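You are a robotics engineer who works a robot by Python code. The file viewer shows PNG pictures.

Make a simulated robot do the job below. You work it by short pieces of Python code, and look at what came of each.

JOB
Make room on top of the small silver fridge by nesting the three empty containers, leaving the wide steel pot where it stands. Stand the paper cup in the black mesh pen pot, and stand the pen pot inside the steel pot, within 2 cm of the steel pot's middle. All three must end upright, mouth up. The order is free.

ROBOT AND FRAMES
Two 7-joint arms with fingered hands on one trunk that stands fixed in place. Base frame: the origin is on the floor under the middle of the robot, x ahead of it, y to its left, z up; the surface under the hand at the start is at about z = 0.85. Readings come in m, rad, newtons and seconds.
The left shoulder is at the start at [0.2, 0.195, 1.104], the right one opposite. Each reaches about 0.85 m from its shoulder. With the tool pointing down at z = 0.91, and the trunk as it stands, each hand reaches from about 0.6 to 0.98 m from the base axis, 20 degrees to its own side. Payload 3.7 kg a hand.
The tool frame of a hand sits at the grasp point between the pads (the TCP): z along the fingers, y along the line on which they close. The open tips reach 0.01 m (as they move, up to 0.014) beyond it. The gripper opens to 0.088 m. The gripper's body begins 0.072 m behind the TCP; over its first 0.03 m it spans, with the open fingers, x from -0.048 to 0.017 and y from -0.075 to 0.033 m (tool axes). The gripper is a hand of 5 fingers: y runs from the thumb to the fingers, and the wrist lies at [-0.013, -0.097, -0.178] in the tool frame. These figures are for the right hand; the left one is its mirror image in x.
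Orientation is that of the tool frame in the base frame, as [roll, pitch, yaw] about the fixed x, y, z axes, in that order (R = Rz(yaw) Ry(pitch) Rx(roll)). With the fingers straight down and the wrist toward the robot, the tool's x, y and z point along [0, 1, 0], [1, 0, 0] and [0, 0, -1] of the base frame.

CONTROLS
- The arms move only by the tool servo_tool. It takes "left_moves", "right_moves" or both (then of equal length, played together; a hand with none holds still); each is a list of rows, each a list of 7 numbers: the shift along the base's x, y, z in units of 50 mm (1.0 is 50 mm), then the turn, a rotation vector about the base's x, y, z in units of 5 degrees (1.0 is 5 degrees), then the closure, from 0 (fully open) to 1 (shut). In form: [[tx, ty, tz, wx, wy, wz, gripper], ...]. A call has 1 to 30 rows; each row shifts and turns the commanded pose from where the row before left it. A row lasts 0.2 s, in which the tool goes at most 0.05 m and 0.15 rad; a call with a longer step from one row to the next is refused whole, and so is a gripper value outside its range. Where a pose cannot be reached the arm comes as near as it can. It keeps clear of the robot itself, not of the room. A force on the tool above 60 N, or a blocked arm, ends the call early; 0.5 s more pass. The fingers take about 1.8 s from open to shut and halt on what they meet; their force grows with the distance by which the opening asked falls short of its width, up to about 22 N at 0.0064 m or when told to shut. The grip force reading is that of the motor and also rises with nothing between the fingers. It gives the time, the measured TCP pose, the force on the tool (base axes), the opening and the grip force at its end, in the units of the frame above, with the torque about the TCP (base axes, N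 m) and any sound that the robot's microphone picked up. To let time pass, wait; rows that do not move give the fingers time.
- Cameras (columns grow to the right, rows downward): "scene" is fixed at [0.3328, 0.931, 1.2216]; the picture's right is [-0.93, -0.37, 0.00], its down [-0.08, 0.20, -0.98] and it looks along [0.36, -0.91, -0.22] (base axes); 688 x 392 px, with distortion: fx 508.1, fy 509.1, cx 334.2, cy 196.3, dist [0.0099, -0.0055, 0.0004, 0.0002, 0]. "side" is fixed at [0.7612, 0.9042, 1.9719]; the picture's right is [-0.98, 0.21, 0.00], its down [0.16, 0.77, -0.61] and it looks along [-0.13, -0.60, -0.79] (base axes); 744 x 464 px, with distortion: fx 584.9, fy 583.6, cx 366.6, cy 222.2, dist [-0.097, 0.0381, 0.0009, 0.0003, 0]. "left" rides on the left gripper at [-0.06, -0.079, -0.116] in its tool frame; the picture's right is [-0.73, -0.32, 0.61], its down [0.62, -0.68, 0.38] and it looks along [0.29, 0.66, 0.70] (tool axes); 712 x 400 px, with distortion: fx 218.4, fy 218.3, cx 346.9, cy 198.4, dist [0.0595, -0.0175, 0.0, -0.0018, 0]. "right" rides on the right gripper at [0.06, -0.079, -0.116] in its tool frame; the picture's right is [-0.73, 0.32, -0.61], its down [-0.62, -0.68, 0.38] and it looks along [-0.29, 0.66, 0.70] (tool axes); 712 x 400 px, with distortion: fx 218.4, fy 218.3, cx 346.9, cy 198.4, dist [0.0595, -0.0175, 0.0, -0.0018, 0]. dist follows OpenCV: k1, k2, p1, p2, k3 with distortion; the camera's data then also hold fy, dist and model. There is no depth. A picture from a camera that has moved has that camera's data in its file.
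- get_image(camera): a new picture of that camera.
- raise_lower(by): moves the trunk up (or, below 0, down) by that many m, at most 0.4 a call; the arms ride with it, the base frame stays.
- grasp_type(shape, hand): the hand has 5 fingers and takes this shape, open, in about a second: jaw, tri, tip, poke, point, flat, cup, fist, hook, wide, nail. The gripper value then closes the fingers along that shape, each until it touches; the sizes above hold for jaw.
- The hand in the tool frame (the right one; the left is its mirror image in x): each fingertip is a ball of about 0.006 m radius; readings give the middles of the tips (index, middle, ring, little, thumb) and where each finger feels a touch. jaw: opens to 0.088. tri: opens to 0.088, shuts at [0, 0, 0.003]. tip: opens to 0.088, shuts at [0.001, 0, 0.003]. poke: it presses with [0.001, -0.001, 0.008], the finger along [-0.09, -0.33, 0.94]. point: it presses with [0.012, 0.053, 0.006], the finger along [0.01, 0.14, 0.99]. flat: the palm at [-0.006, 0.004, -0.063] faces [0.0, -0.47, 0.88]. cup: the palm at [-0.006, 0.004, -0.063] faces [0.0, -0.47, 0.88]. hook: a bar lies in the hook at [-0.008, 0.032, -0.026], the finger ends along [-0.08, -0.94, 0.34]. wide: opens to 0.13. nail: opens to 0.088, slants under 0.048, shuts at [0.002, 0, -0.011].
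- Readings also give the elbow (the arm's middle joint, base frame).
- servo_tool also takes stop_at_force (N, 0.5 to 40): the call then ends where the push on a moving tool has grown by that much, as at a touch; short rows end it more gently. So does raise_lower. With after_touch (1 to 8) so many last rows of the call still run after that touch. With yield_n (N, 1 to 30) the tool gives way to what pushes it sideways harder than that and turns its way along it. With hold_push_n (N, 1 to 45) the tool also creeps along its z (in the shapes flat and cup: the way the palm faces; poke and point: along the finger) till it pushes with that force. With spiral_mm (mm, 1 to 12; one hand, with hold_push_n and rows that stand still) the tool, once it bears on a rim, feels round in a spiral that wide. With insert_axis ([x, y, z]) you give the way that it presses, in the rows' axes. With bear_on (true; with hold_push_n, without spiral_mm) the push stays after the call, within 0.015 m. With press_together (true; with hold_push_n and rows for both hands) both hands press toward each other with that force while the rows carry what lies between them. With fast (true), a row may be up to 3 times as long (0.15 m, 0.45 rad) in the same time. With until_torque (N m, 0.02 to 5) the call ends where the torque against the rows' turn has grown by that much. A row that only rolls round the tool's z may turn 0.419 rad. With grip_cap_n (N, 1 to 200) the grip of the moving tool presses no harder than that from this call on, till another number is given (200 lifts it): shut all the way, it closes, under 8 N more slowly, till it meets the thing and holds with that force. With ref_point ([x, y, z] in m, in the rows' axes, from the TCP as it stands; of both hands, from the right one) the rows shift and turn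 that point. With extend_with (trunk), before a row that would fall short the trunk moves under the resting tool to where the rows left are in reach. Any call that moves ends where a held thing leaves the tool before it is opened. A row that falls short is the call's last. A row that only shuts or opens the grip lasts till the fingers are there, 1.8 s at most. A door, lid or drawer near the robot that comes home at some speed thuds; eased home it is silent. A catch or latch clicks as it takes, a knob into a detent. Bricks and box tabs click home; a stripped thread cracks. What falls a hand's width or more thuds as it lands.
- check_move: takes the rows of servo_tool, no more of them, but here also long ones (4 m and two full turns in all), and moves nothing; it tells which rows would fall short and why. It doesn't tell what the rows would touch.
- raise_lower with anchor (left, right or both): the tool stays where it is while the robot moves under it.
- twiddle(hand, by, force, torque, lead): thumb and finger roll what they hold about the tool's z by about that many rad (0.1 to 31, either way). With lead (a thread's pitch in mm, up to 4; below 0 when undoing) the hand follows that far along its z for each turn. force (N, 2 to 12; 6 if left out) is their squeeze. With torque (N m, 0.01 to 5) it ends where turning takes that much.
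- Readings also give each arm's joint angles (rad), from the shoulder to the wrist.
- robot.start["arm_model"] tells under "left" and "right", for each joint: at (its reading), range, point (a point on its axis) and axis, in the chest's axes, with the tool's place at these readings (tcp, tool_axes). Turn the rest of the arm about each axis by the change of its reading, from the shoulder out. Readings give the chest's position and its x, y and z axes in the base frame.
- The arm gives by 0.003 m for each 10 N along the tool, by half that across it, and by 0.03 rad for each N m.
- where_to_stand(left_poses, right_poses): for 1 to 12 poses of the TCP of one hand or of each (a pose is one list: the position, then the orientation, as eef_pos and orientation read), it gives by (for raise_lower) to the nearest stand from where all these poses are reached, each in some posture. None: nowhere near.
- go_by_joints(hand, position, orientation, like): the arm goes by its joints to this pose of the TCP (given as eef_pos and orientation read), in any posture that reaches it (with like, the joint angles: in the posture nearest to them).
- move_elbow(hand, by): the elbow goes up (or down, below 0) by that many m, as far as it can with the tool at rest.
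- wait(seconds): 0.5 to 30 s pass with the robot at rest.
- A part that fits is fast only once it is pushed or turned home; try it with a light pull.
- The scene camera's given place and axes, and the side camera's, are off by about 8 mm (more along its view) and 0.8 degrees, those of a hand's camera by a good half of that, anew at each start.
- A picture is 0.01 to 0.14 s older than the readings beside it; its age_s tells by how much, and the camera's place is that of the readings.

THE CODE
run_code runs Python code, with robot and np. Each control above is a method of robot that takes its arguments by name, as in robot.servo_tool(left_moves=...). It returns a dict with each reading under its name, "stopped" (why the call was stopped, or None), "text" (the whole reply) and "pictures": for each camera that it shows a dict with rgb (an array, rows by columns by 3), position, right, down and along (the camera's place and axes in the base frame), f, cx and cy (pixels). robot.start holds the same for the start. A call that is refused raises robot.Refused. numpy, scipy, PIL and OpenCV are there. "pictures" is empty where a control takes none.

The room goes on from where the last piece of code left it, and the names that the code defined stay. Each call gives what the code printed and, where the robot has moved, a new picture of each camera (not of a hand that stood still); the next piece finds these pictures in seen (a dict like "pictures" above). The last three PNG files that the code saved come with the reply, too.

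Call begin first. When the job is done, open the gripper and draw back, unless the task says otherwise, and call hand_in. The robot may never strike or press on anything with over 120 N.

Request:
begin()

```text
The code runs in /workdir/runs/start0.
time_s: 0.0
left_eef_pos: [0.4133, 0.4322, 1.1634]
left_orientation: [-3.141, 0.001, 1.57]
left_contact_force: [0.9, 0.0, 0.9]
left_moment: [-0.02, 0.01, 0.01]
left_opening: 0.0877
left_grasp_force: 0.0
left_shape: jaw
left_fingertips: [[-0.0046, 0.0484, 0.0017], [0.0088, 0.0504, 0.0023], [0.023, 0.0494, -0.0001], [0.0365, 0.0483, -0.0161], [0.0003, -0.0496, 0.0008]]
left_joint angles: [0.113, 1.381, 1.539, 2.133, 1.749, -2.011, 0.414]
left_elbow: [0.1899, 0.5274, 1.0721]
right_eef_pos: [0.6195, -0.0337, 1.2365]
right_orientation: [3.141, -0.002, 1.57]
right_contact_force: [0.4, -0.2, 0.4]
right_moment: [0.03, 0.04, 0.02]
right_opening: 0.0878
right_grasp_force: 0.1
right_shape: jaw
right_fingertips: [[0.0055, 0.0484, 0.0022], [-0.009, 0.0501, 0.0032], [-0.0224, 0.0495, -0.0004], [-0.0357, 0.0487, -0.0159], [-0.0002, -0.05, 0.0009]]
right_joint angles: [2.52, 0.403, -1.098, 1.688, -1.752, 1.967, -1.944]
right_elbow: [0.4835, -0.2991, 1.2453]
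trunk travel left (down, up): [-0.13, 0.286]
chest position: [0.1833, -0.0009, 1.1147]
chest axes: [[0.8604, -0.0002, -0.5095], [0.0002, 1.0, 0.0], [0.5095, -0.0001, 0.8604]]
at 0 s; pictures: scene, right, left, side
```

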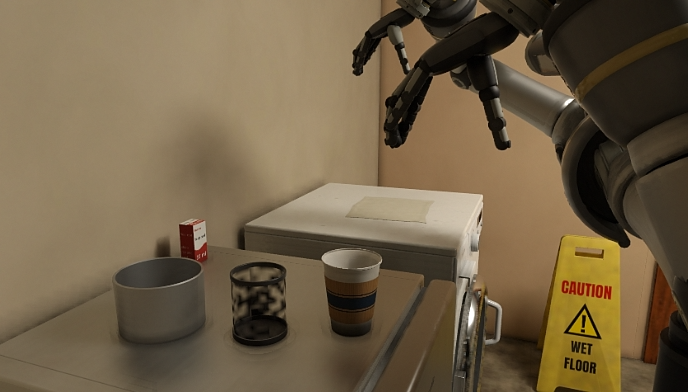

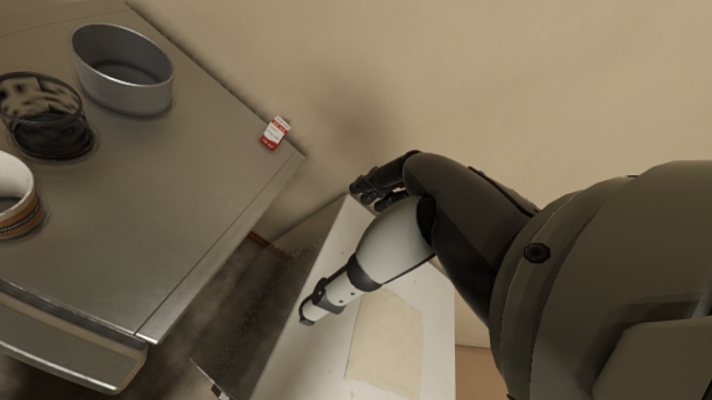

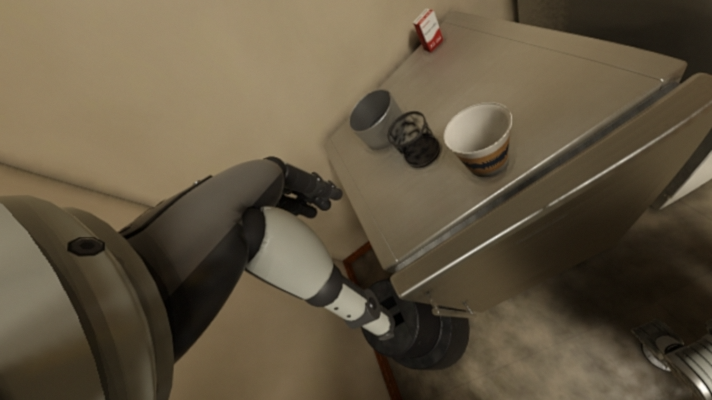

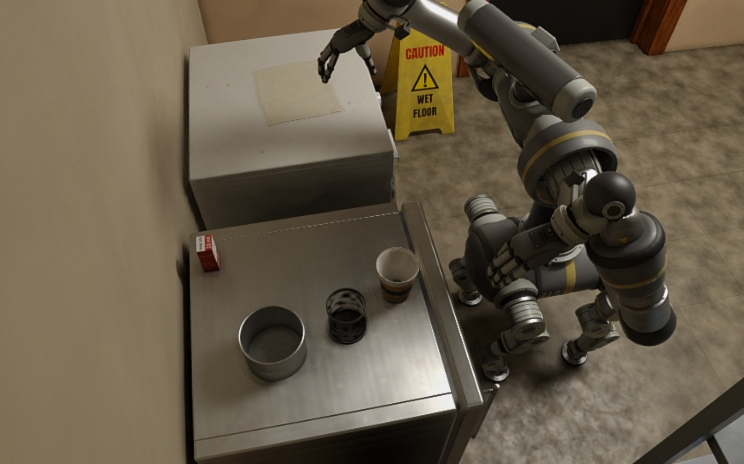

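```python
import cv2, json
from PIL import Image
S=robot.start
print(S.keys())
for k,v in S['pictures'].items():
    print(k,{a:(b if a!='rgb' else b.shape) for a,b in v.items()})
print(S['arm_model'])
def crop(p,box,sc,name):
    im=Image.fromarray(p['rgb']).crop(box).resize(((box[2]-box[0])*sc,(box[3]-box[1])*sc),Image.BICUBIC)
    im.save(name)
P0=S['pictures']
crop(P0['scene'],(90,200,410,370),4,'a.png')
crop(P0['side'],(220,230,440,400),5,'b.png')
crop(P0['left'],(330,70,530,200),6,'c.png')
```

```text
dict_keys(['stopped', 'text', 'time_s', 'left_eef_pos', 'left_orientation', 'left_contact_force', 'left_moment', 'left_opening', 'left_grasp_force', 'left_shape', 'left_fingertips', 'left_joint angles', 'left_elbow', 'right_eef_pos', 'right_orientation', 'right_contact_force', 'right_moment', 'right_opening', 'right_grasp_force', 'right_shape', 'right_fingertips', 'right_joint angles', 'right_elbow', 'trunk travel left (down, up)', 'chest position', 'chest axes', 'pictures', 'arm_model'])
scene {'position': array([0.3328, 0.931 , 1.2216]), 'right': array([-0.9303, -0.3669,  0.    ]), 'down': array([-0.079 ,  0.2004, -0.9765]), 'along': array([ 0.3583, -0.9084, -0.2154]), 'f': 508.1, 'cx': 334.2, 'cy': 196.3, 'fy': 509.1, 'dist': array([ 0.0099, -0.0055,  0.0004,  0.0002,  0.    ]), 'model': 'radial', 'age_s': 0.076, 'rgb': (392, 688, 3)}
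right {'position': array([0.5396, 0.0247, 1.3539]), 'right': array([ 0.3245, -0.7256,  0.6069]), 'down': array([-0.6814, -0.6243, -0.382 ]), 'along': array([ 0.656 , -0.2895, -0.697 ]), 'f': 218.4, 'cx': 346.9, 'cy': 198.4, 'fy': 218.3, 'dist': array([ 0.0595, -0.0175,  0.    , -0.0018,  0.    ]), 'model': 'radial', 'age_s': 0.023, 'rgb': (400, 712, 3)}
left {'position': array([0.3363, 0.3711, 1.2779]), 'right': array([-0.3238, -0.7255, -0.6073]), 'down': array([-0.6806,  0.6244, -0.3832]), 'along': array([ 0.6573,  0.2893, -0.6959]), 'f': 218.4, 'cx': 346.9, 'cy': 198.4, 'fy': 218.3, 'dist': array([ 0.0595, -0.0175,  0.    , -0.0018,  0.    ]), 'model': 'radial', 'age_s': 0.041, 'rgb': (400, 712, 3)}
side {'position': array([0.7612, 0.9042, 1.9719]), 'right': array([-0.9786,  0.206 ,  0.    ]), 'down': array([ 0.1626,  0.7722, -0.6142]), 'along': array([-0.1265, -0.601 , -0.7892]), 'f': 584.9, 'cx': 366.6, 'cy': 222.2, 'fy': 583.6, 'dist': array([-0.097 ,  0.0381,  0.0009,  0.0003,  0.    ]), 'model': 'radial', 'age_s': 0.041, 'rgb': (464, 744, 3)}
{'left': {'at': [0.11275, 1.38038, 1.53868, 2.13297, 1.74865, -2.0101, 0.41294], 'range': [[-1.15192, 2.96706], [-0.40143, 2.56563], [-2.56563, 2.56563], [0.03491, 2.51327], [-2.86234, 2.86234], [-2.00713, 2.00713], [-3.00197, 3.00197]], 'point': [[0.02, 0.125, 0.0], [0.02, 0.195, 0.0], [0.0221, 0.293, -0.0188], [0.0247, 0.5275, -0.0332], [0.0164, 0.5197, 0.0689], [0.0001, 0.4438, 0.2628], [0.051, 0.4438, 0.2419]], 'axis': [[0.0, -1.0, 0.0], [0.9936, 0.0, 0.1126], [-0.0213, -0.9819, 0.1881], [0.9967, -0.0061, 0.0812], [0.0778, 0.3633, -0.9284], [-0.1528, -0.9159, -0.3713], [-0.9248, 0.0001, 0.3806]], 'slides': [False, False, False, False, False, False, False], 'tcp': [0.1741, 0.4312, 0.1592], 'tool_axes': [[0.0001, 1.0, 0.0002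], [0.8605, -0.0002, 0.5095], [0.5095, 0.0001, -0.8605]]}, 'right': {'at': [2.51973, 0.40404, -1.09834, 1.68808, -1.75249, 1.96629, -1.94395], 'range': [[-1.15192, 2.96706], [-0.40143, 2.56563], [-2.56563, 2.56563], [0.03491, 2.51327], [-2.86234, 2.86234], [-2.00713, 2.00713], [-3.00197, 3.00197]], 'point': [[0.02, -0.125, 0.0], [0.02, -0.195, 0.0], [0.0735, -0.2343, 0.0746], [0.1933, -0.3013, 0.2652], [0.1863, -0.2257, 0.3345], [0.1388, -0.0462, 0.4303], [0.1896, -0.0462, 0.4093]], 'axis': [[0.0, -1.0, 0.0], [0.8128, 0.0, -0.5825], [0.5356, -0.3931, 0.7474], [-0.828, -0.4185, 0.3733], [-0.2275, 0.8591, 0.4584], [-0.3545, 0.3654, -0.8607], [0.9246, -0.0003, -0.381]], 'slides': [False, False, False, False, False, False, False], 'tcp': [0.3127, -0.0336, 0.3265], 'tool_axes': [[0.0006, 1.0, 0.0007], [0.8607, -0.0009, 0.5091], [0.5091, 0.0003, -0.8607]]}}
at 0 s; pictures: a.png, b.png, c.png
```

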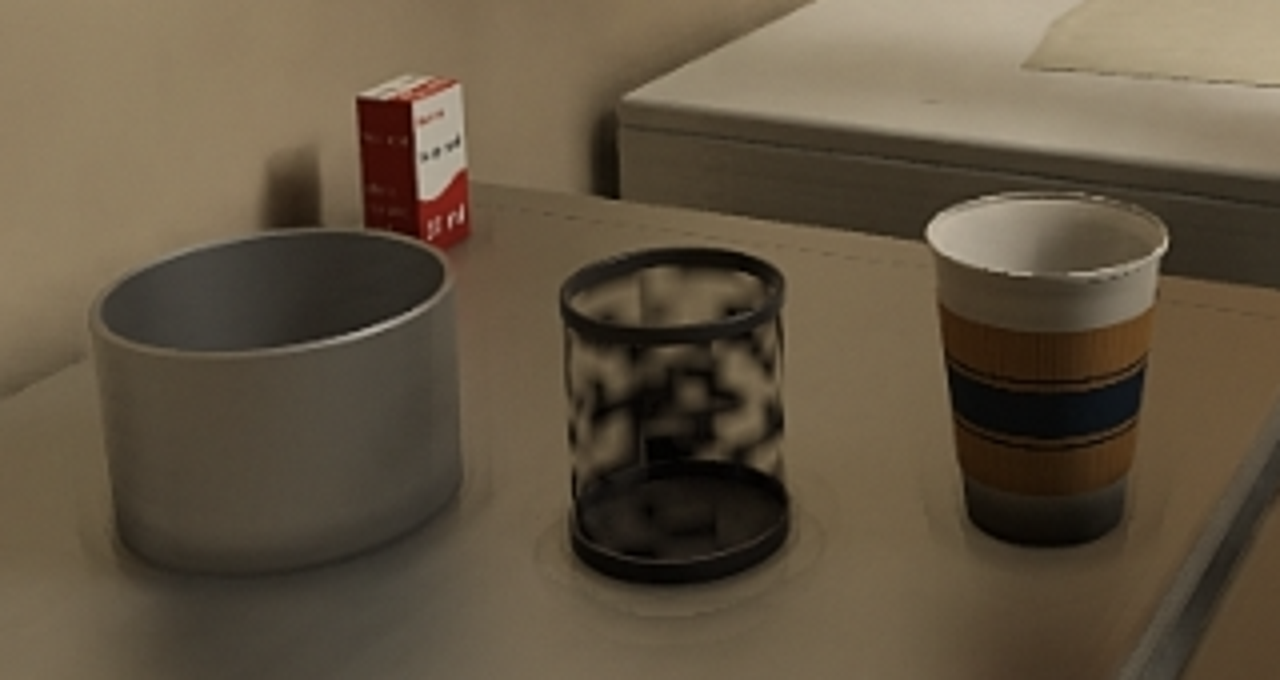

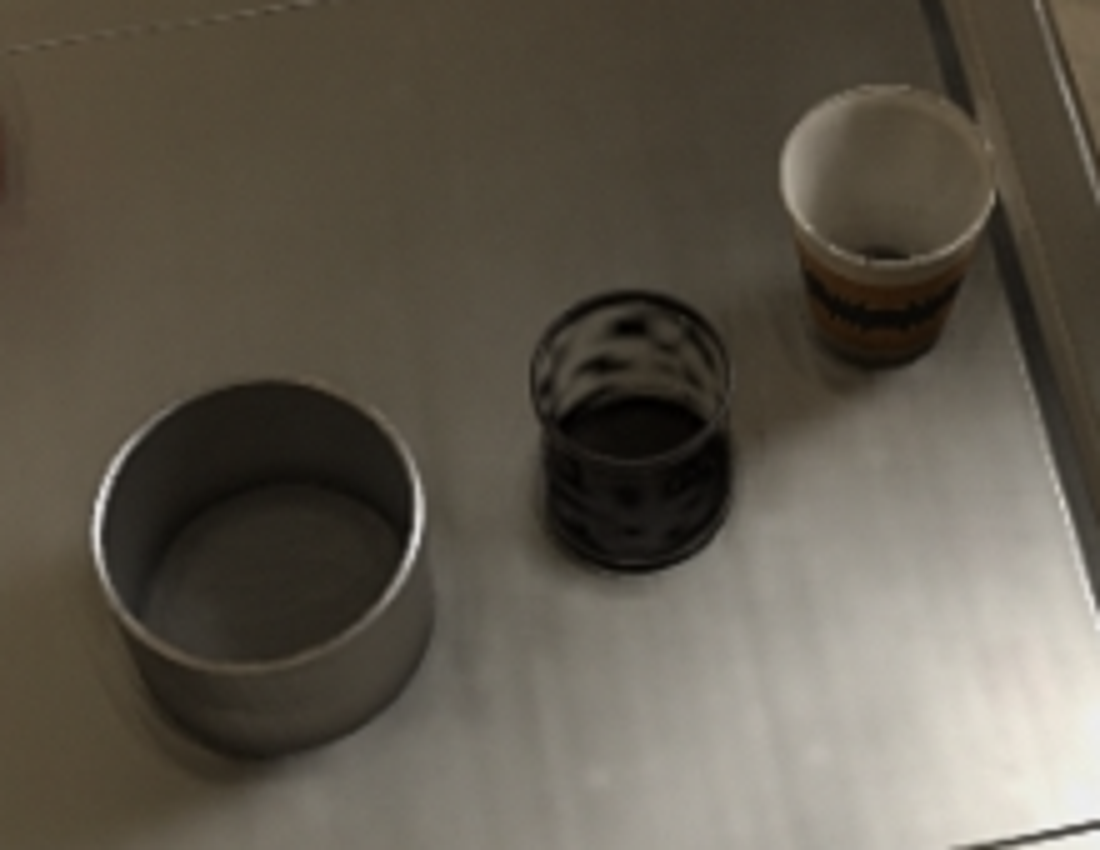

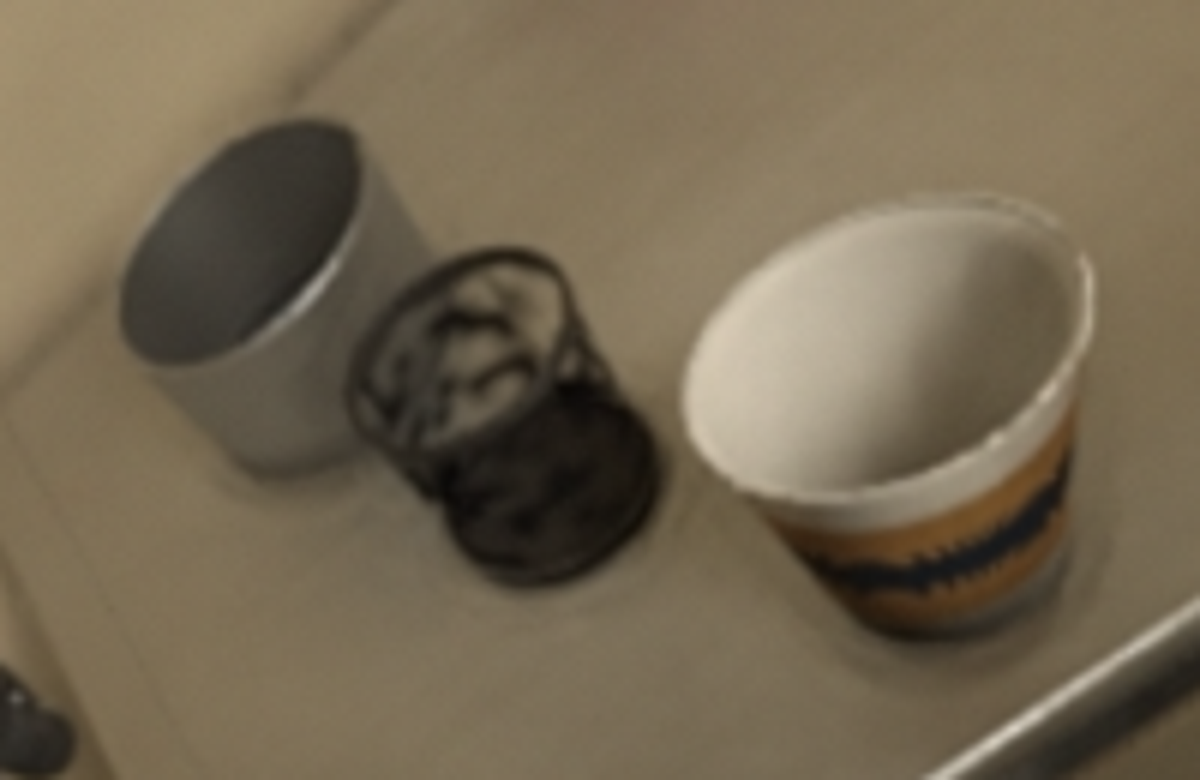

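```python
from scipy.optimize import least_squares
from scipy.spatial.transform import Rotation as Rot
def K(p): return np.array([[p['f'],0,p['cx']],[0,p['fy'],p['cy']],[0,0,1.]])
def Rc(p): return np.array([p['right'],p['down'],p['along']])
def proj(p,X):
    X=np.atleast_2d(X).astype(float)
    c=(X-p['position'])@Rc(p).T
    u,_=cv2.projectPoints(c,np.zeros(3),np.zeros(3),K(p),np.array(p['dist'],float))
    return u[:,0]
def ray(p,uv):
    uv=np.atleast_2d(np.array(uv,float))
    n=cv2.undistortPoints(uv[:,None,:],K(p),np.array(p['dist'],float))[:,0]
    d=np.c_[n,np.ones(len(n))]@Rc(p)
    return d/np.linalg.norm(d,axis=1)[:,None]
def onz(p,uv,z):
    d=ray(p,uv); t=(z-p['position'][2])/d[:,2]
    return p['position']+d*t[:,None]
def unc(pts,o,sc): return (np.array(pts,float)+0.5)/sc-0.5+np.array(o)
th=np.linspace(0,2*np.pi,720)
def circ(x,y,z,r): return np.c_[x+r*np.cos(th),y+r*np.sin(th),z+0*th]
def fitc(obs,x0,fixz=None):
    def res(q):
        z=q[2] if fixz is None else fixz
        out=[]
        for p,uv in obs:
            c=proj(p,circ(q[0],q[1],z,q[3]))
            ctr=c.mean(0)
            d=np.linalg.norm(uv[:,None]-c[None],axis=2); i=d.argmin(1)
            t=c[(i+1)%719]-c[i-1]; t/=np.linalg.norm(t,axis=1)[:,None]
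            e=uv-c[i]
            out+=list(e[:,0]*t[:,1]-e[:,1]*t[:,0])
        return np.array(out)
    r=least_squares(res,x0,x_scale=0.01,diff_step=1e-4)
    return r.x.round(4),np.sqrt(np.mean(r.fun**2)).round(2)
sc=lambda pts:(P0['scene'],unc(pts,(90,200),4))
sd=lambda pts:(P0['side'],unc(pts,(220,230),5))
lf=lambda pts:(P0['left'],unc(pts,(330,70),6))
pot=[sc([(89,318),(130,268),(200,240),(310,228),(400,235),(456,270),(430,308),(350,342),(220,360),(130,350)]),
     sd([(91,530),(130,440),(265,376),(380,415),(427,510),(385,615),(245,673),(135,632)]),
     lf([(118,300),(180,185),(310,117),(362,150),(350,250),(270,330),(175,372)])]
pen=[sc([(560,297),(600,262),(690,247),(760,258),(785,283),(750,315),(660,330),(590,322)]),
     sd([(529,380),(560,318),(630,289),(700,312),(734,375),(705,440),(632,467),(560,442)]),
     lf([(346,390),(400,297),(510,246),(570,285),(555,385),(480,445),(400,460)])]
cup=[sc([(924,235),(960,205),(1045,192),(1130,205),(1170,238),(1130,268),(1050,278),(965,265)]),
     sd([(779,175),(810,112),(885,85),(960,108),(997,178),(965,240),(888,268),(812,240)]),
     lf([(682,400),(760,268),(950,193),(1060,222),(1097,295),(1020,425),(840,503),(730,480)])]
for n,o,x0 in [('pot',pot,[.8,.3,.93,.065]),('pen',pen,[.68,.25,.95,.04]),('cup',cup,[.55,.2,.96,.04])]:
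    print(n,fitc(o,x0),fitc(o[:2],x0))
    for z in (0.93,0.95,0.97):
        print('  ',z,[fitc([a],x0,z)[0][[0,1,3]] for a in o])
```

```text
pot (array([0.8365, 0.3572, 0.9477, 0.065 ]), np.float64(1.59)) (array([0.8364, 0.3591, 0.9495, 0.0651]), np.float64(1.33))
   0.93 [array([0.874 , 0.3207, 0.0701]), array([0.8356, 0.3453, 0.0658]), array([0.8542, 0.3526, 0.0642])]
   0.95 [array([0.8369, 0.3626, 0.0653]), array([0.8342, 0.356 , 0.0645]), array([0.8244, 0.3536, 0.0605])]
   0.97 [array([0.7998, 0.4045, 0.0605]), array([0.8328, 0.3668, 0.0633]), array([0.7946, 0.3547, 0.0568])]
pen (array([0.683 , 0.3281, 0.958 , 0.0409]), np.float64(1.44)) (array([0.6841, 0.3312, 0.961 , 0.0402]), np.float64(1.01))
   0.93 [array([0.7274, 0.2622, 0.0448]), array([0.6793, 0.3114, 0.0415]), array([ 1.3936,  0.3759, -0.6935])]
   0.95 [array([0.7003, 0.3081, 0.0417]), array([0.6809, 0.3228, 0.0407]), array([-0.0349,  2.307 , -1.7659])]
   0.97 [array([0.942 , 0.0123, 0.438 ]), array([0.6824, 0.3342, 0.0399]), array([-0.0921,  2.0682, -1.9894])]
cup (array([0.565 , 0.264 , 0.9737, 0.0444]), np.float64(1.08)) (array([0.5654, 0.2672, 0.9756, 0.0448]), np.float64(0.94))
   0.93 [array([0.5311, 0.3871, 0.252 ]), array([0.5538, 0.2363, 0.0467]), array([0.5961, 0.2479, 0.0497])]
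   0.95 [array([0.5913, 0.2006, 0.0495]), array([0.5577, 0.2491, 0.0458]), array([0.5811, 0.255 , 0.0469])]
   0.97 [array([0.5723, 0.2543, 0.0458]), array([0.5617, 0.2619, 0.0449]), array([0.5662, 0.2621, 0.044 ])]
at 0 s; pictures: none, as the robot has not moved
```

```python
last=dict(S)
def show(r,h='left'):
    for k in ['stopped','time_s',h+'_eef_pos',h+'_orientation',h+'_contact_force',h+'_moment',h+'_opening',h+'_grasp_force',h+'_fingertips',h+'_joint angles',h+'_elbow']:
        print(k,r.get(k))
    for k in r:
        if 'touch' in k or 'sound' in k or 'heard' in k: print(k,r[k])
Rdown=Rot.from_matrix(np.array([[0,1,0],[1,0,0],[0,0,-1.]]).T)
def rows_to(pos,R=None,g=0,step=0.03,astep=0.1,h='left'):
    p0=np.array(last[h+'_eef_pos']); R0=Rot.from_euler('xyz',last[h+'_orientation'])
    d=np.array(pos)-p0
    w=(R*R0.inv()).as_rotvec() if R is not None else np.zeros(3)
    n=int(max(1,np.ceil(np.linalg.norm(d)/step),np.ceil(np.linalg.norm(w)/astep)))
    return [list(d/n/0.05)+list(np.degrees(w)/n/5)+[g] for _ in range(n)]
def go(pos,R=None,g=0,step=0.03,h='left',**kw):
    global last
    rows=rows_to(pos,R,g,step,h=h)
    r=robot.servo_tool(**{h+'_moves':rows},**kw)
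    last=r
    return r
for nm,p,uv in [('side',P0['side'],[(192,237),(194,440),(400,205),(458,405)])]:
    print(onz(p,uv,0.86).round(3))
rows=rows_to([0.56,0.36,1.13],Rdown)
print(robot.check_move(left_moves=rows+[[ (0.836-0.56)/.05,0,0,0,0,0,0],[0,0,(0.94-1.13)/.05,0,0,0,0]])['text'])
r=go([0.56,0.36,1.13],Rdown)
print(r['text'])
```

```text
[[0.999 0.015 0.86 ]
 [1.011 0.503 0.86 ]
 [0.491 0.022 0.86 ]
 [0.502 0.538 0.86 ]]
every row is in reach
left fingertips at the last pose, as now bent (base frame): [[0.886, 0.354, 0.937], [0.887, 0.368, 0.936], [0.887, 0.382, 0.939], [0.885, 0.395, 0.955], [0.787, 0.359, 0.938]]
time_s: 1.7
left_eef_pos: [0.5602, 0.36, 1.129]
left_orientation: [-3.139, 0.001, 1.57]
left_contact_force: [-0.4, 0.0, 0.4]
left_moment: [0.02, 0.02, -0.02]
left_opening: 0.0877
left_grasp_force: 0.1
left_shape: jaw
left_fingertips: [[-0.0046, 0.0484, 0.0017], [0.0088, 0.0504, 0.0023], [0.023, 0.0494, -0.0001], [0.0365, 0.0483, -0.0161], [0.0003, -0.0496, 0.0008]]
left_joint angles: [-0.063, 1.679, 1.232, 2.082, 1.595, -1.545, 0.613]
left_elbow: [0.244, 0.5237, 1.1534]
right_eef_pos: [0.6193, -0.0337, 1.2367]
right_orientation: [3.141, -0.002, 1.57]
right_contact_force: [0.0, -0.5, -0.8]
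right_moment: [0.0, 0.04, 0.03]
right_opening: 0.0878
right_grasp_force: 0.0
right_shape: jaw
right_fingertips: [[0.0055, 0.0484, 0.0022], [-0.009, 0.0501, 0.0032], [-0.0224, 0.0495, -0.0004], [-0.0357, 0.0487, -0.0159], [-0.0002, -0.05, 0.0009]]
right_joint angles: [2.52, 0.405, -1.098, 1.688, -1.752, 1.967, -1.944]
right_elbow: [0.4835, -0.2991, 1.2453]
left joints allow a turn about the tool's z of: [3.142, -2.618]
trunk travel left (down, up): [-0.13, 0.286]
chest position: [0.1832, -0.0008, 1.1147]
chest axes: [[0.8605, -0.0001, -0.5095], [0.0, 1.0, -0.0001], [0.5095, 0.0001, 0.8605]]
at 2 s; pictures: scene, left, side
```

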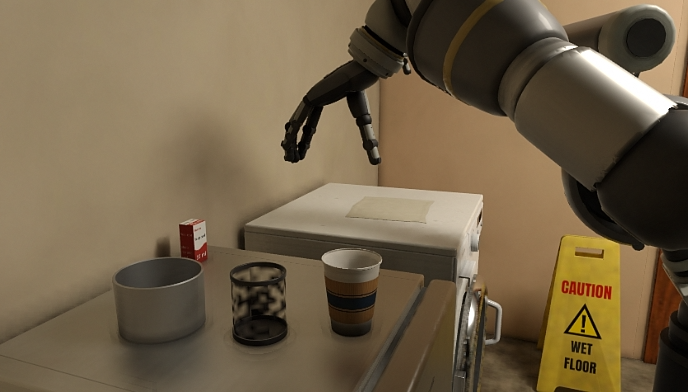

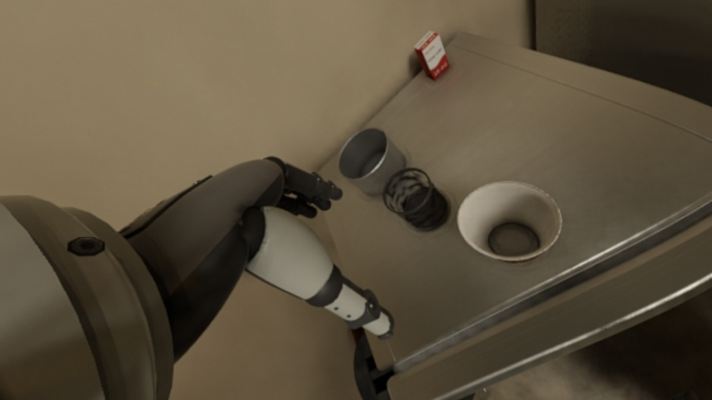

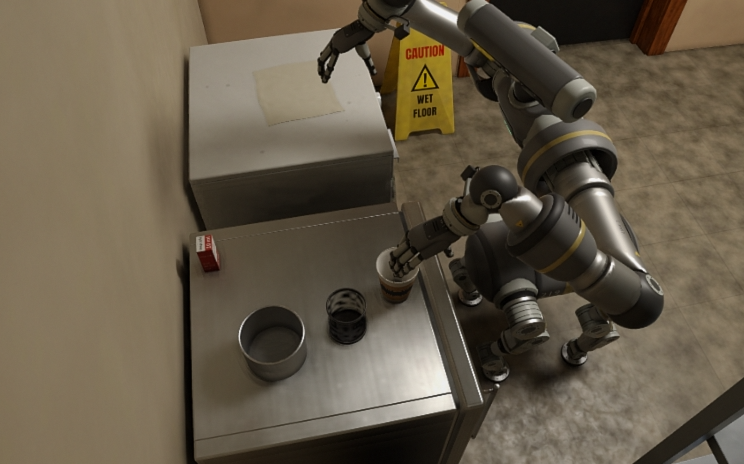

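```python
views=[(dict(seen),dict(last))]
def snap():
    d={}
    for c in ('left','scene','side'):
        d[c]=robot.get_image(camera=c)['pictures'][c]
    views.append((d,dict(last)))
    return d
r=robot.grasp_type(shape='wide',hand='left'); last=r; show(r)
r=go([0.684,0.33,1.05],Rdown); show(r); d1=snap()
r=go([0.80,0.358,1.05],Rdown); show(r); d2=snap()
r=go([0.70,0.42,1.05],Rdown); show(r); d3=snap()
for n,d in zip('abc',(d1,d2,d3)):
    crop(d['left'],(280,100,712,400),3,n+'.png')
```

```text
stopped None
time_s 2.6
left_eef_pos [0.5602, 0.3598, 1.1289]
left_orientation [-3.141, 0.001, 1.57]
left_contact_force [0.5, -0.5, -0.3]
left_moment [-0.03, -0.01, 0.02]
left_opening 0.1191
left_grasp_force 0.1
left_fingertips [[-0.0045, 0.0666, -0.008], [0.0089, 0.0687, -0.0105], [0.0237, 0.0683, -0.011], [0.0365, 0.0617, -0.0279], [0.0009, -0.0701, -0.0125]]
left_joint angles [-0.063, 1.677, 1.232, 2.084, 1.595, -1.543, 0.613]
left_elbow [0.244, 0.5237, 1.1534]
stopped None
time_s 4.3
left_eef_pos [0.687, 0.3283, 1.0488]
left_orientation [-3.139, 0.001, 1.568]
left_contact_force [-0.1, -0.3, 0.4]
left_moment [-0.01, 0.01, 0.01]
left_opening 0.1296
left_grasp_force 0.0
left_fingertips [[-0.0047, 0.0701, -0.0131], [0.0093, 0.0701, -0.011], [0.0228, 0.0722, -0.014], [0.038, 0.0639, -0.0308], [0.0004, -0.0711, -0.0132]]
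left_joint angles [-0.312, 1.955, 1.075, 1.855, 1.471, -1.152, 0.682]
left_elbow [0.3275, 0.4917, 1.1887]
stopped None
time_s 5.7
left_eef_pos [0.7976, 0.3591, 1.0501]
left_orientation [3.137, -0.001, 1.575]
left_contact_force [0.2, 0.2, 0.6]
left_moment [-0.01, -0.02, 0.02]
left_opening 0.1296
left_grasp_force 0.2
left_fingertips [[-0.0047, 0.0701, -0.0131], [0.0093, 0.0701, -0.011], [0.0228, 0.0722, -0.014], [0.038, 0.0639, -0.0308], [0.0004, -0.0711, -0.0132]]
left_joint angles [-0.55, 2.224, 1.147, 1.304, 1.62, -1.018, 0.396]
left_elbow [0.4032, 0.4421, 1.2013]
stopped None
time_s 7.1
left_eef_pos [0.7023, 0.4197, 1.0517]
left_orientation [3.137, -0.003, 1.575]
left_contact_force [0.2, -0.1, -0.9]
left_moment [-0.02, 0.01, 0.01]
left_opening 0.1296
left_grasp_force 0.1
left_fingertips [[-0.0047, 0.0701, -0.0131], [0.0093, 0.0701, -0.011], [0.0228, 0.0722, -0.014], [0.038, 0.0639, -0.0308], [0.0004, -0.0711, -0.0132]]
left_joint angles [-0.387, 1.883, 1.129, 1.621, 1.541, -1.129, 0.372]
left_elbow [0.3098, 0.503, 1.1709]
at 7 s; pictures: scene, left, side, a.png, b.png, c.png
```

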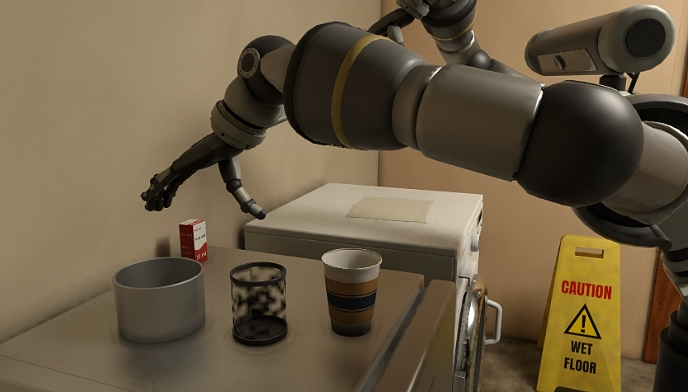

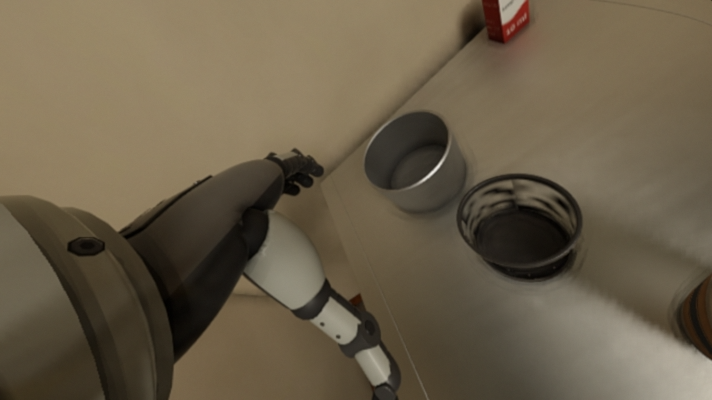

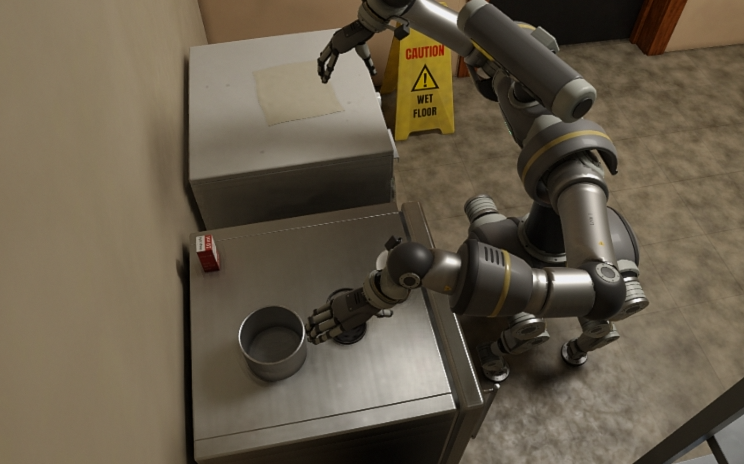

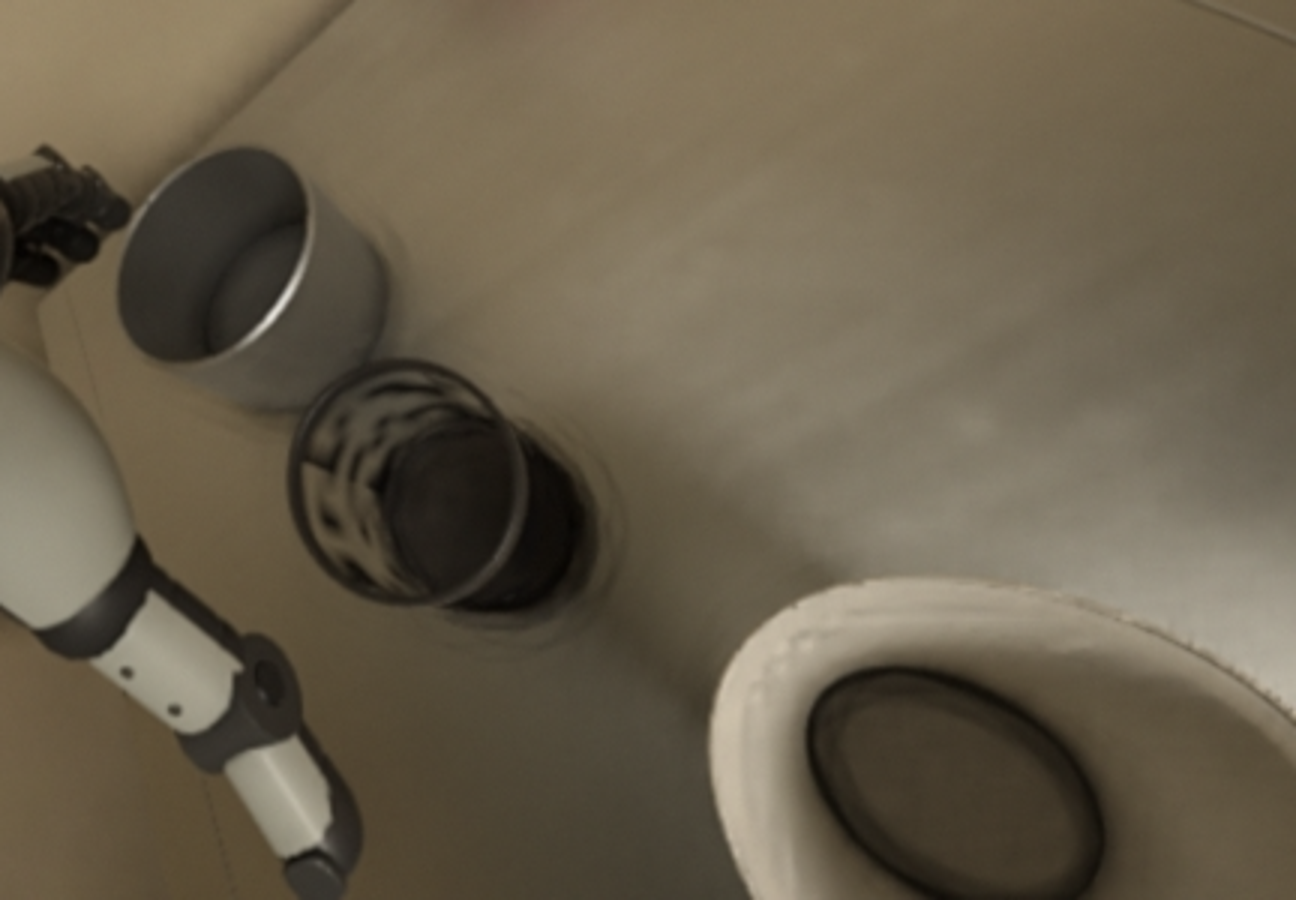

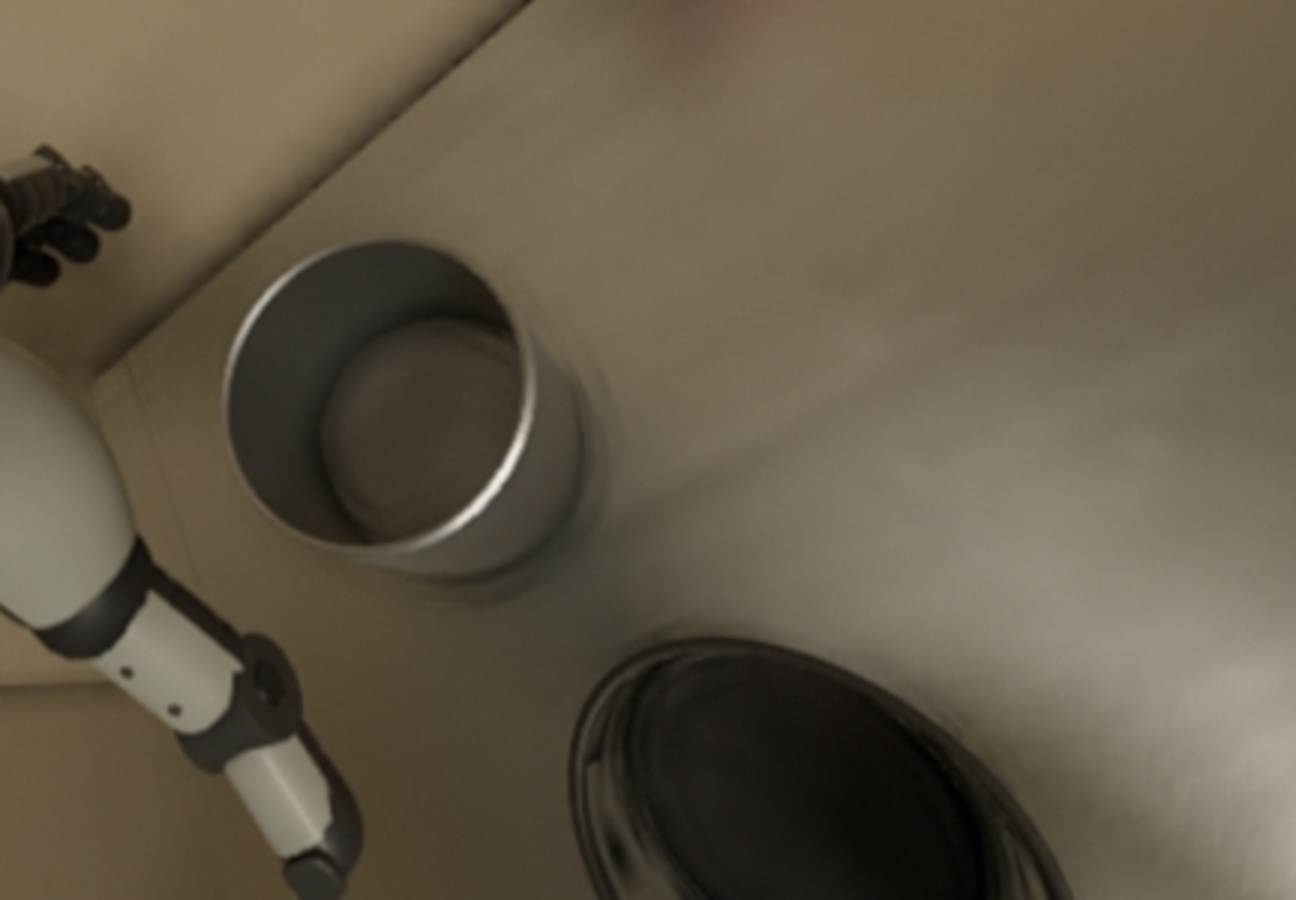

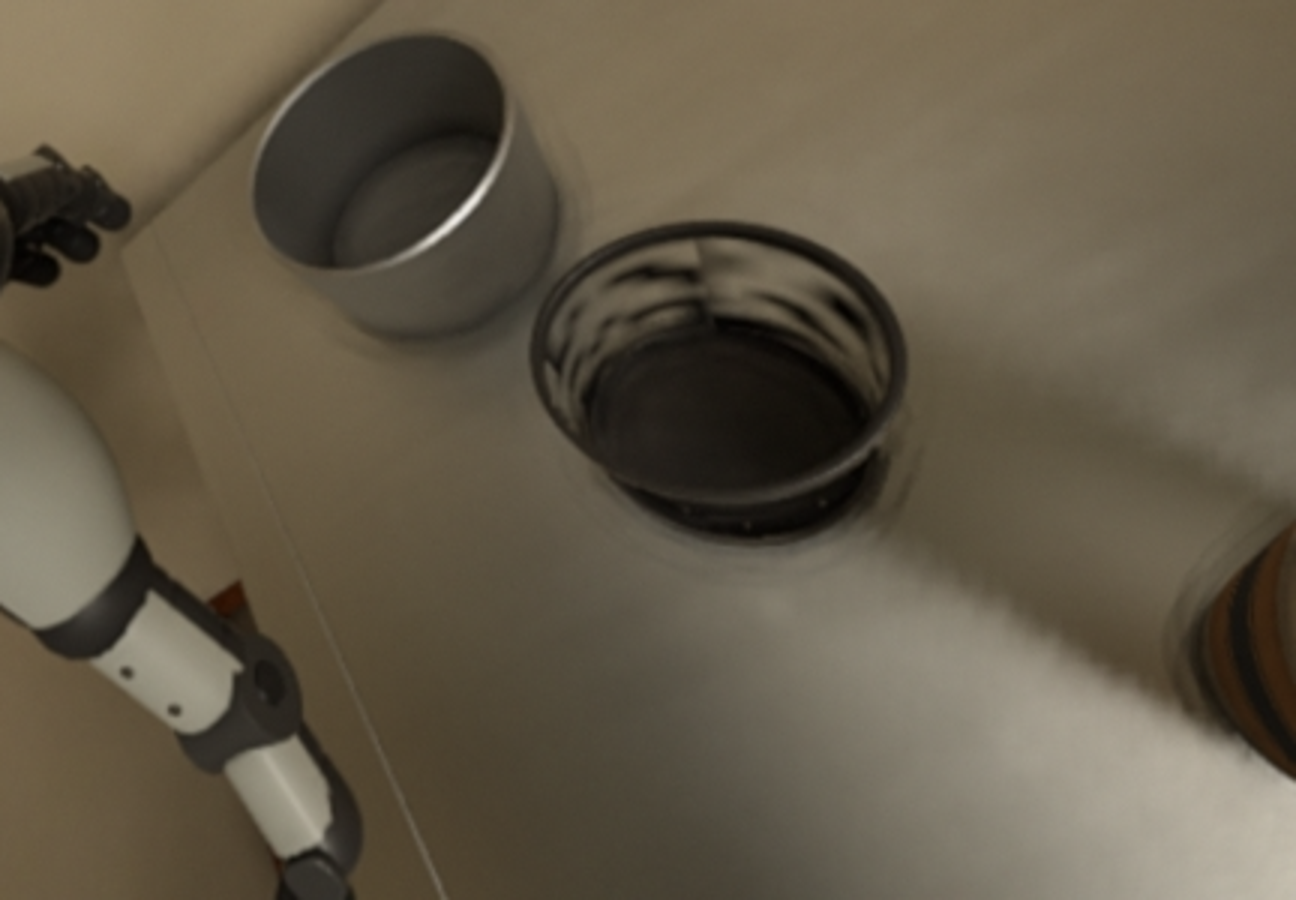

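```python
def corr(p,c):
    q=dict(p); M=Rc(p)
    q['position']=p['position']+c[:3]@M
    M2=Rot.from_rotvec(c[3:]).as_matrix()@M
    q['right'],q['down'],q['along']=M2
    return q
hv=lambda d,pts:(d['left'],unc(pts,(280,100),3))
OBS=[]
for n,o in (('pot',pot),('pen',pen),('cup',cup)):
    for cam,a in zip(('scene','side','left'),o): OBS.append((n,cam,)+a)
OBS+=[('pot','left')+hv(d1,[(117,290),(150,200),(240,146),(300,175),(315,230),(290,305),(220,360),(165,363)]),
('pen','left')+hv(d1,[(287,480),(320,395),(400,357),(480,388),(530,480),(500,565),(410,606),(330,572)]),
('cup','left')+hv(d1,[(709,750),(740,650),(800,600),(900,577),(1050,590),(1200,650),(750,895)]),
('pot','left')+hv(d2,[(222,410),(265,292),(385,238),(490,280),(537,390),(490,505),(370,556),(270,520)]),
('pen','left')+hv(d2,[(568,780),(600,685),(710,636),(850,672),(980,765),(1075,895),(595,895)]),
('pot','left')+hv(d3,[(250,190),(300,85),(425,31),(495,65),(515,120),(470,215),(340,277),(275,248)]),
('pen','left')+hv(d3,[(529,350),(580,260),(715,220),(840,258),(909,360),(870,455),(745,505),(610,470)]),
('cup','left',views[0][0]['left'],np.array([(457,218),(475,190),(510,180),(548,194),(563,222),(548,251),(513,262),(475,248)],float))]
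def cres(p,uv,q):
    c=proj(p,circ(*q))
    d=np.linalg.norm(uv[:,None]-c[None],axis=2); i=d.argmin(1)
    t=c[(i+1)%719]-c[i-1]; t/=np.linalg.norm(t,axis=1)[:,None]
    e=uv-c[i]
    return e[:,0]*t[:,1]-e[:,1]*t[:,0]
names=['pot','pen','cup']; cams=['scene','side','left']
def unpack(x): return {n:x[4*i:4*i+4] for i,n in enumerate(names)},{c:x[12+6*i:18+6*i] for i,c in enumerate(cams)}
def bres(x):
    O,C=unpack(x); out=[]
    for n,cam,p,uv in OBS: out+=list(cres(corr(p,C[cam]),uv,O[n])/0.7)
    for c in cams:
        s=0.55 if c=='left' else 1
        out+=list(C[c][:3]/(0.005*s))+list(C[c][3:]/(0.009*s))
    return np.array(out)
def jac(f,x,h=1e-5):
    f0=f(x); return np.array([(f(x+h*e)-f0)/h for e in np.eye(len(x))]).T
x0=np.r_[.836,.358,.948,.065,.684,.33,.958,.0405,.565,.265,.974,.0445,np.zeros(18)]
rr=least_squares(bres,x0,jac=lambda x:jac(bres,x),x_scale=0.01,max_nfev=25)
O,C=unpack(rr.x); print({k:v.round(4) for k,v in O.items()},{k:v.round(4) for k,v in C.items()},np.sqrt(np.mean(rr.fun**2)))
print(np.sqrt(np.diag(np.linalg.inv(rr.jac.T@rr.jac)))[:12].round(4))
def overlay(p,cam,circles,box,s,name,pts=None):
    im=np.array(Image.fromarray(p['rgb']).crop(box).resize(((box[2]-box[0])*s,(box[3]-box[1])*s),Image.BICUBIC))
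    im=(255*(im/255.)**0.75).astype(np.uint8)
    q=corr(p,C[cam])
    for c in circles:
        u=(proj(q,circ(*c))[::10]-box[:2]+0.5)*s-0.5
        for a in u:
            if abs(a).max()<1e4: cv2.circle(im,(int(round(a[0])),int(round(a[1]))),1,(0,255,0),-1)
    if pts is not None:
        for a in (proj(q,pts)-box[:2]+0.5)*s-0.5: cv2.circle(im,(int(round(a[0])),int(round(a[1]))),3,(255,0,0),-1)
    Image.fromarray(im).save(name)
def tips(r,h='left'):
    return np.array(r[h+'_eef_pos'])+Rot.from_euler('xyz',r[h+'_orientation']).apply(r[h+'_fingertips'])
# bottoms
ob={'pot':[(115,520),(150,555),(250,574),(370,555),(440,515),(462,485)],'pen':[(571,540),(600,568),(680,583),(760,565),(790,525)],'cup':[(966,510),(990,535),(1045,546),(1100,535),(1124,510)]}
B={}
for n in names:
    p,uv=sc(ob[n])
    f=lambda q:cres(corr(p,C['scene']),uv,[O[n][0],O[n][1],q[0],q[1]])
    b=least_squares(f,[0.86,O[n][3]*0.9],jac=lambda x:jac(f,x),x_scale=0.01); B[n]=[O[n][0],O[n][1],*b.x]; print(n,b.x.round(4),b.fun.round(1))
cs=list(O.values())+list(B.values())
overlay(d3['scene'],'scene',cs,(90,140,410,370),4,'a.png',tips(views[3][1]))
overlay(d1['left'],'left',cs,(280,100,712,400),3,'b.png',tips(views[1][1]))
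overlay(d3['side'],'side',cs,(220,230,440,400),5,'c.png',tips(views[3][1]))
```

```text
{'pot': array([0.8479, 0.3508, 0.93  , 0.065 ]), 'pen': array([0.6919, 0.3224, 0.9428, 0.0413]), 'cup': array([0.5698, 0.2559, 0.9585, 0.0455])} {'scene': array([-0.0018,  0.0006, -0.0003,  0.0148, -0.0032,  0.0047]), 'side': array([-0.0035,  0.0006, -0.0071,  0.0025,  0.0068,  0.0078]), 'left': array([ 0.002 ,  0.0007, -0.0011,  0.003 , -0.003 ,  0.0032])} 1.1220307085241976
[0.0026 0.0025 0.0027 0.0003 0.0025 0.0025 0.0025 0.0001 0.0025 0.0025
 0.0025 0.0001]
pot [0.8456 0.064 ] [ 0.2  1.5  0.2 -0.9 -0.6 -0.7]
pen [0.8469 0.0407] [ 0.4  1.   0.  -1.  -0.5]
cup [0.8473 0.0304] [-0.  -0.2 -0.1  0.3  0. ]
at 7 s; pictures: a.png, b.png, c.png
```

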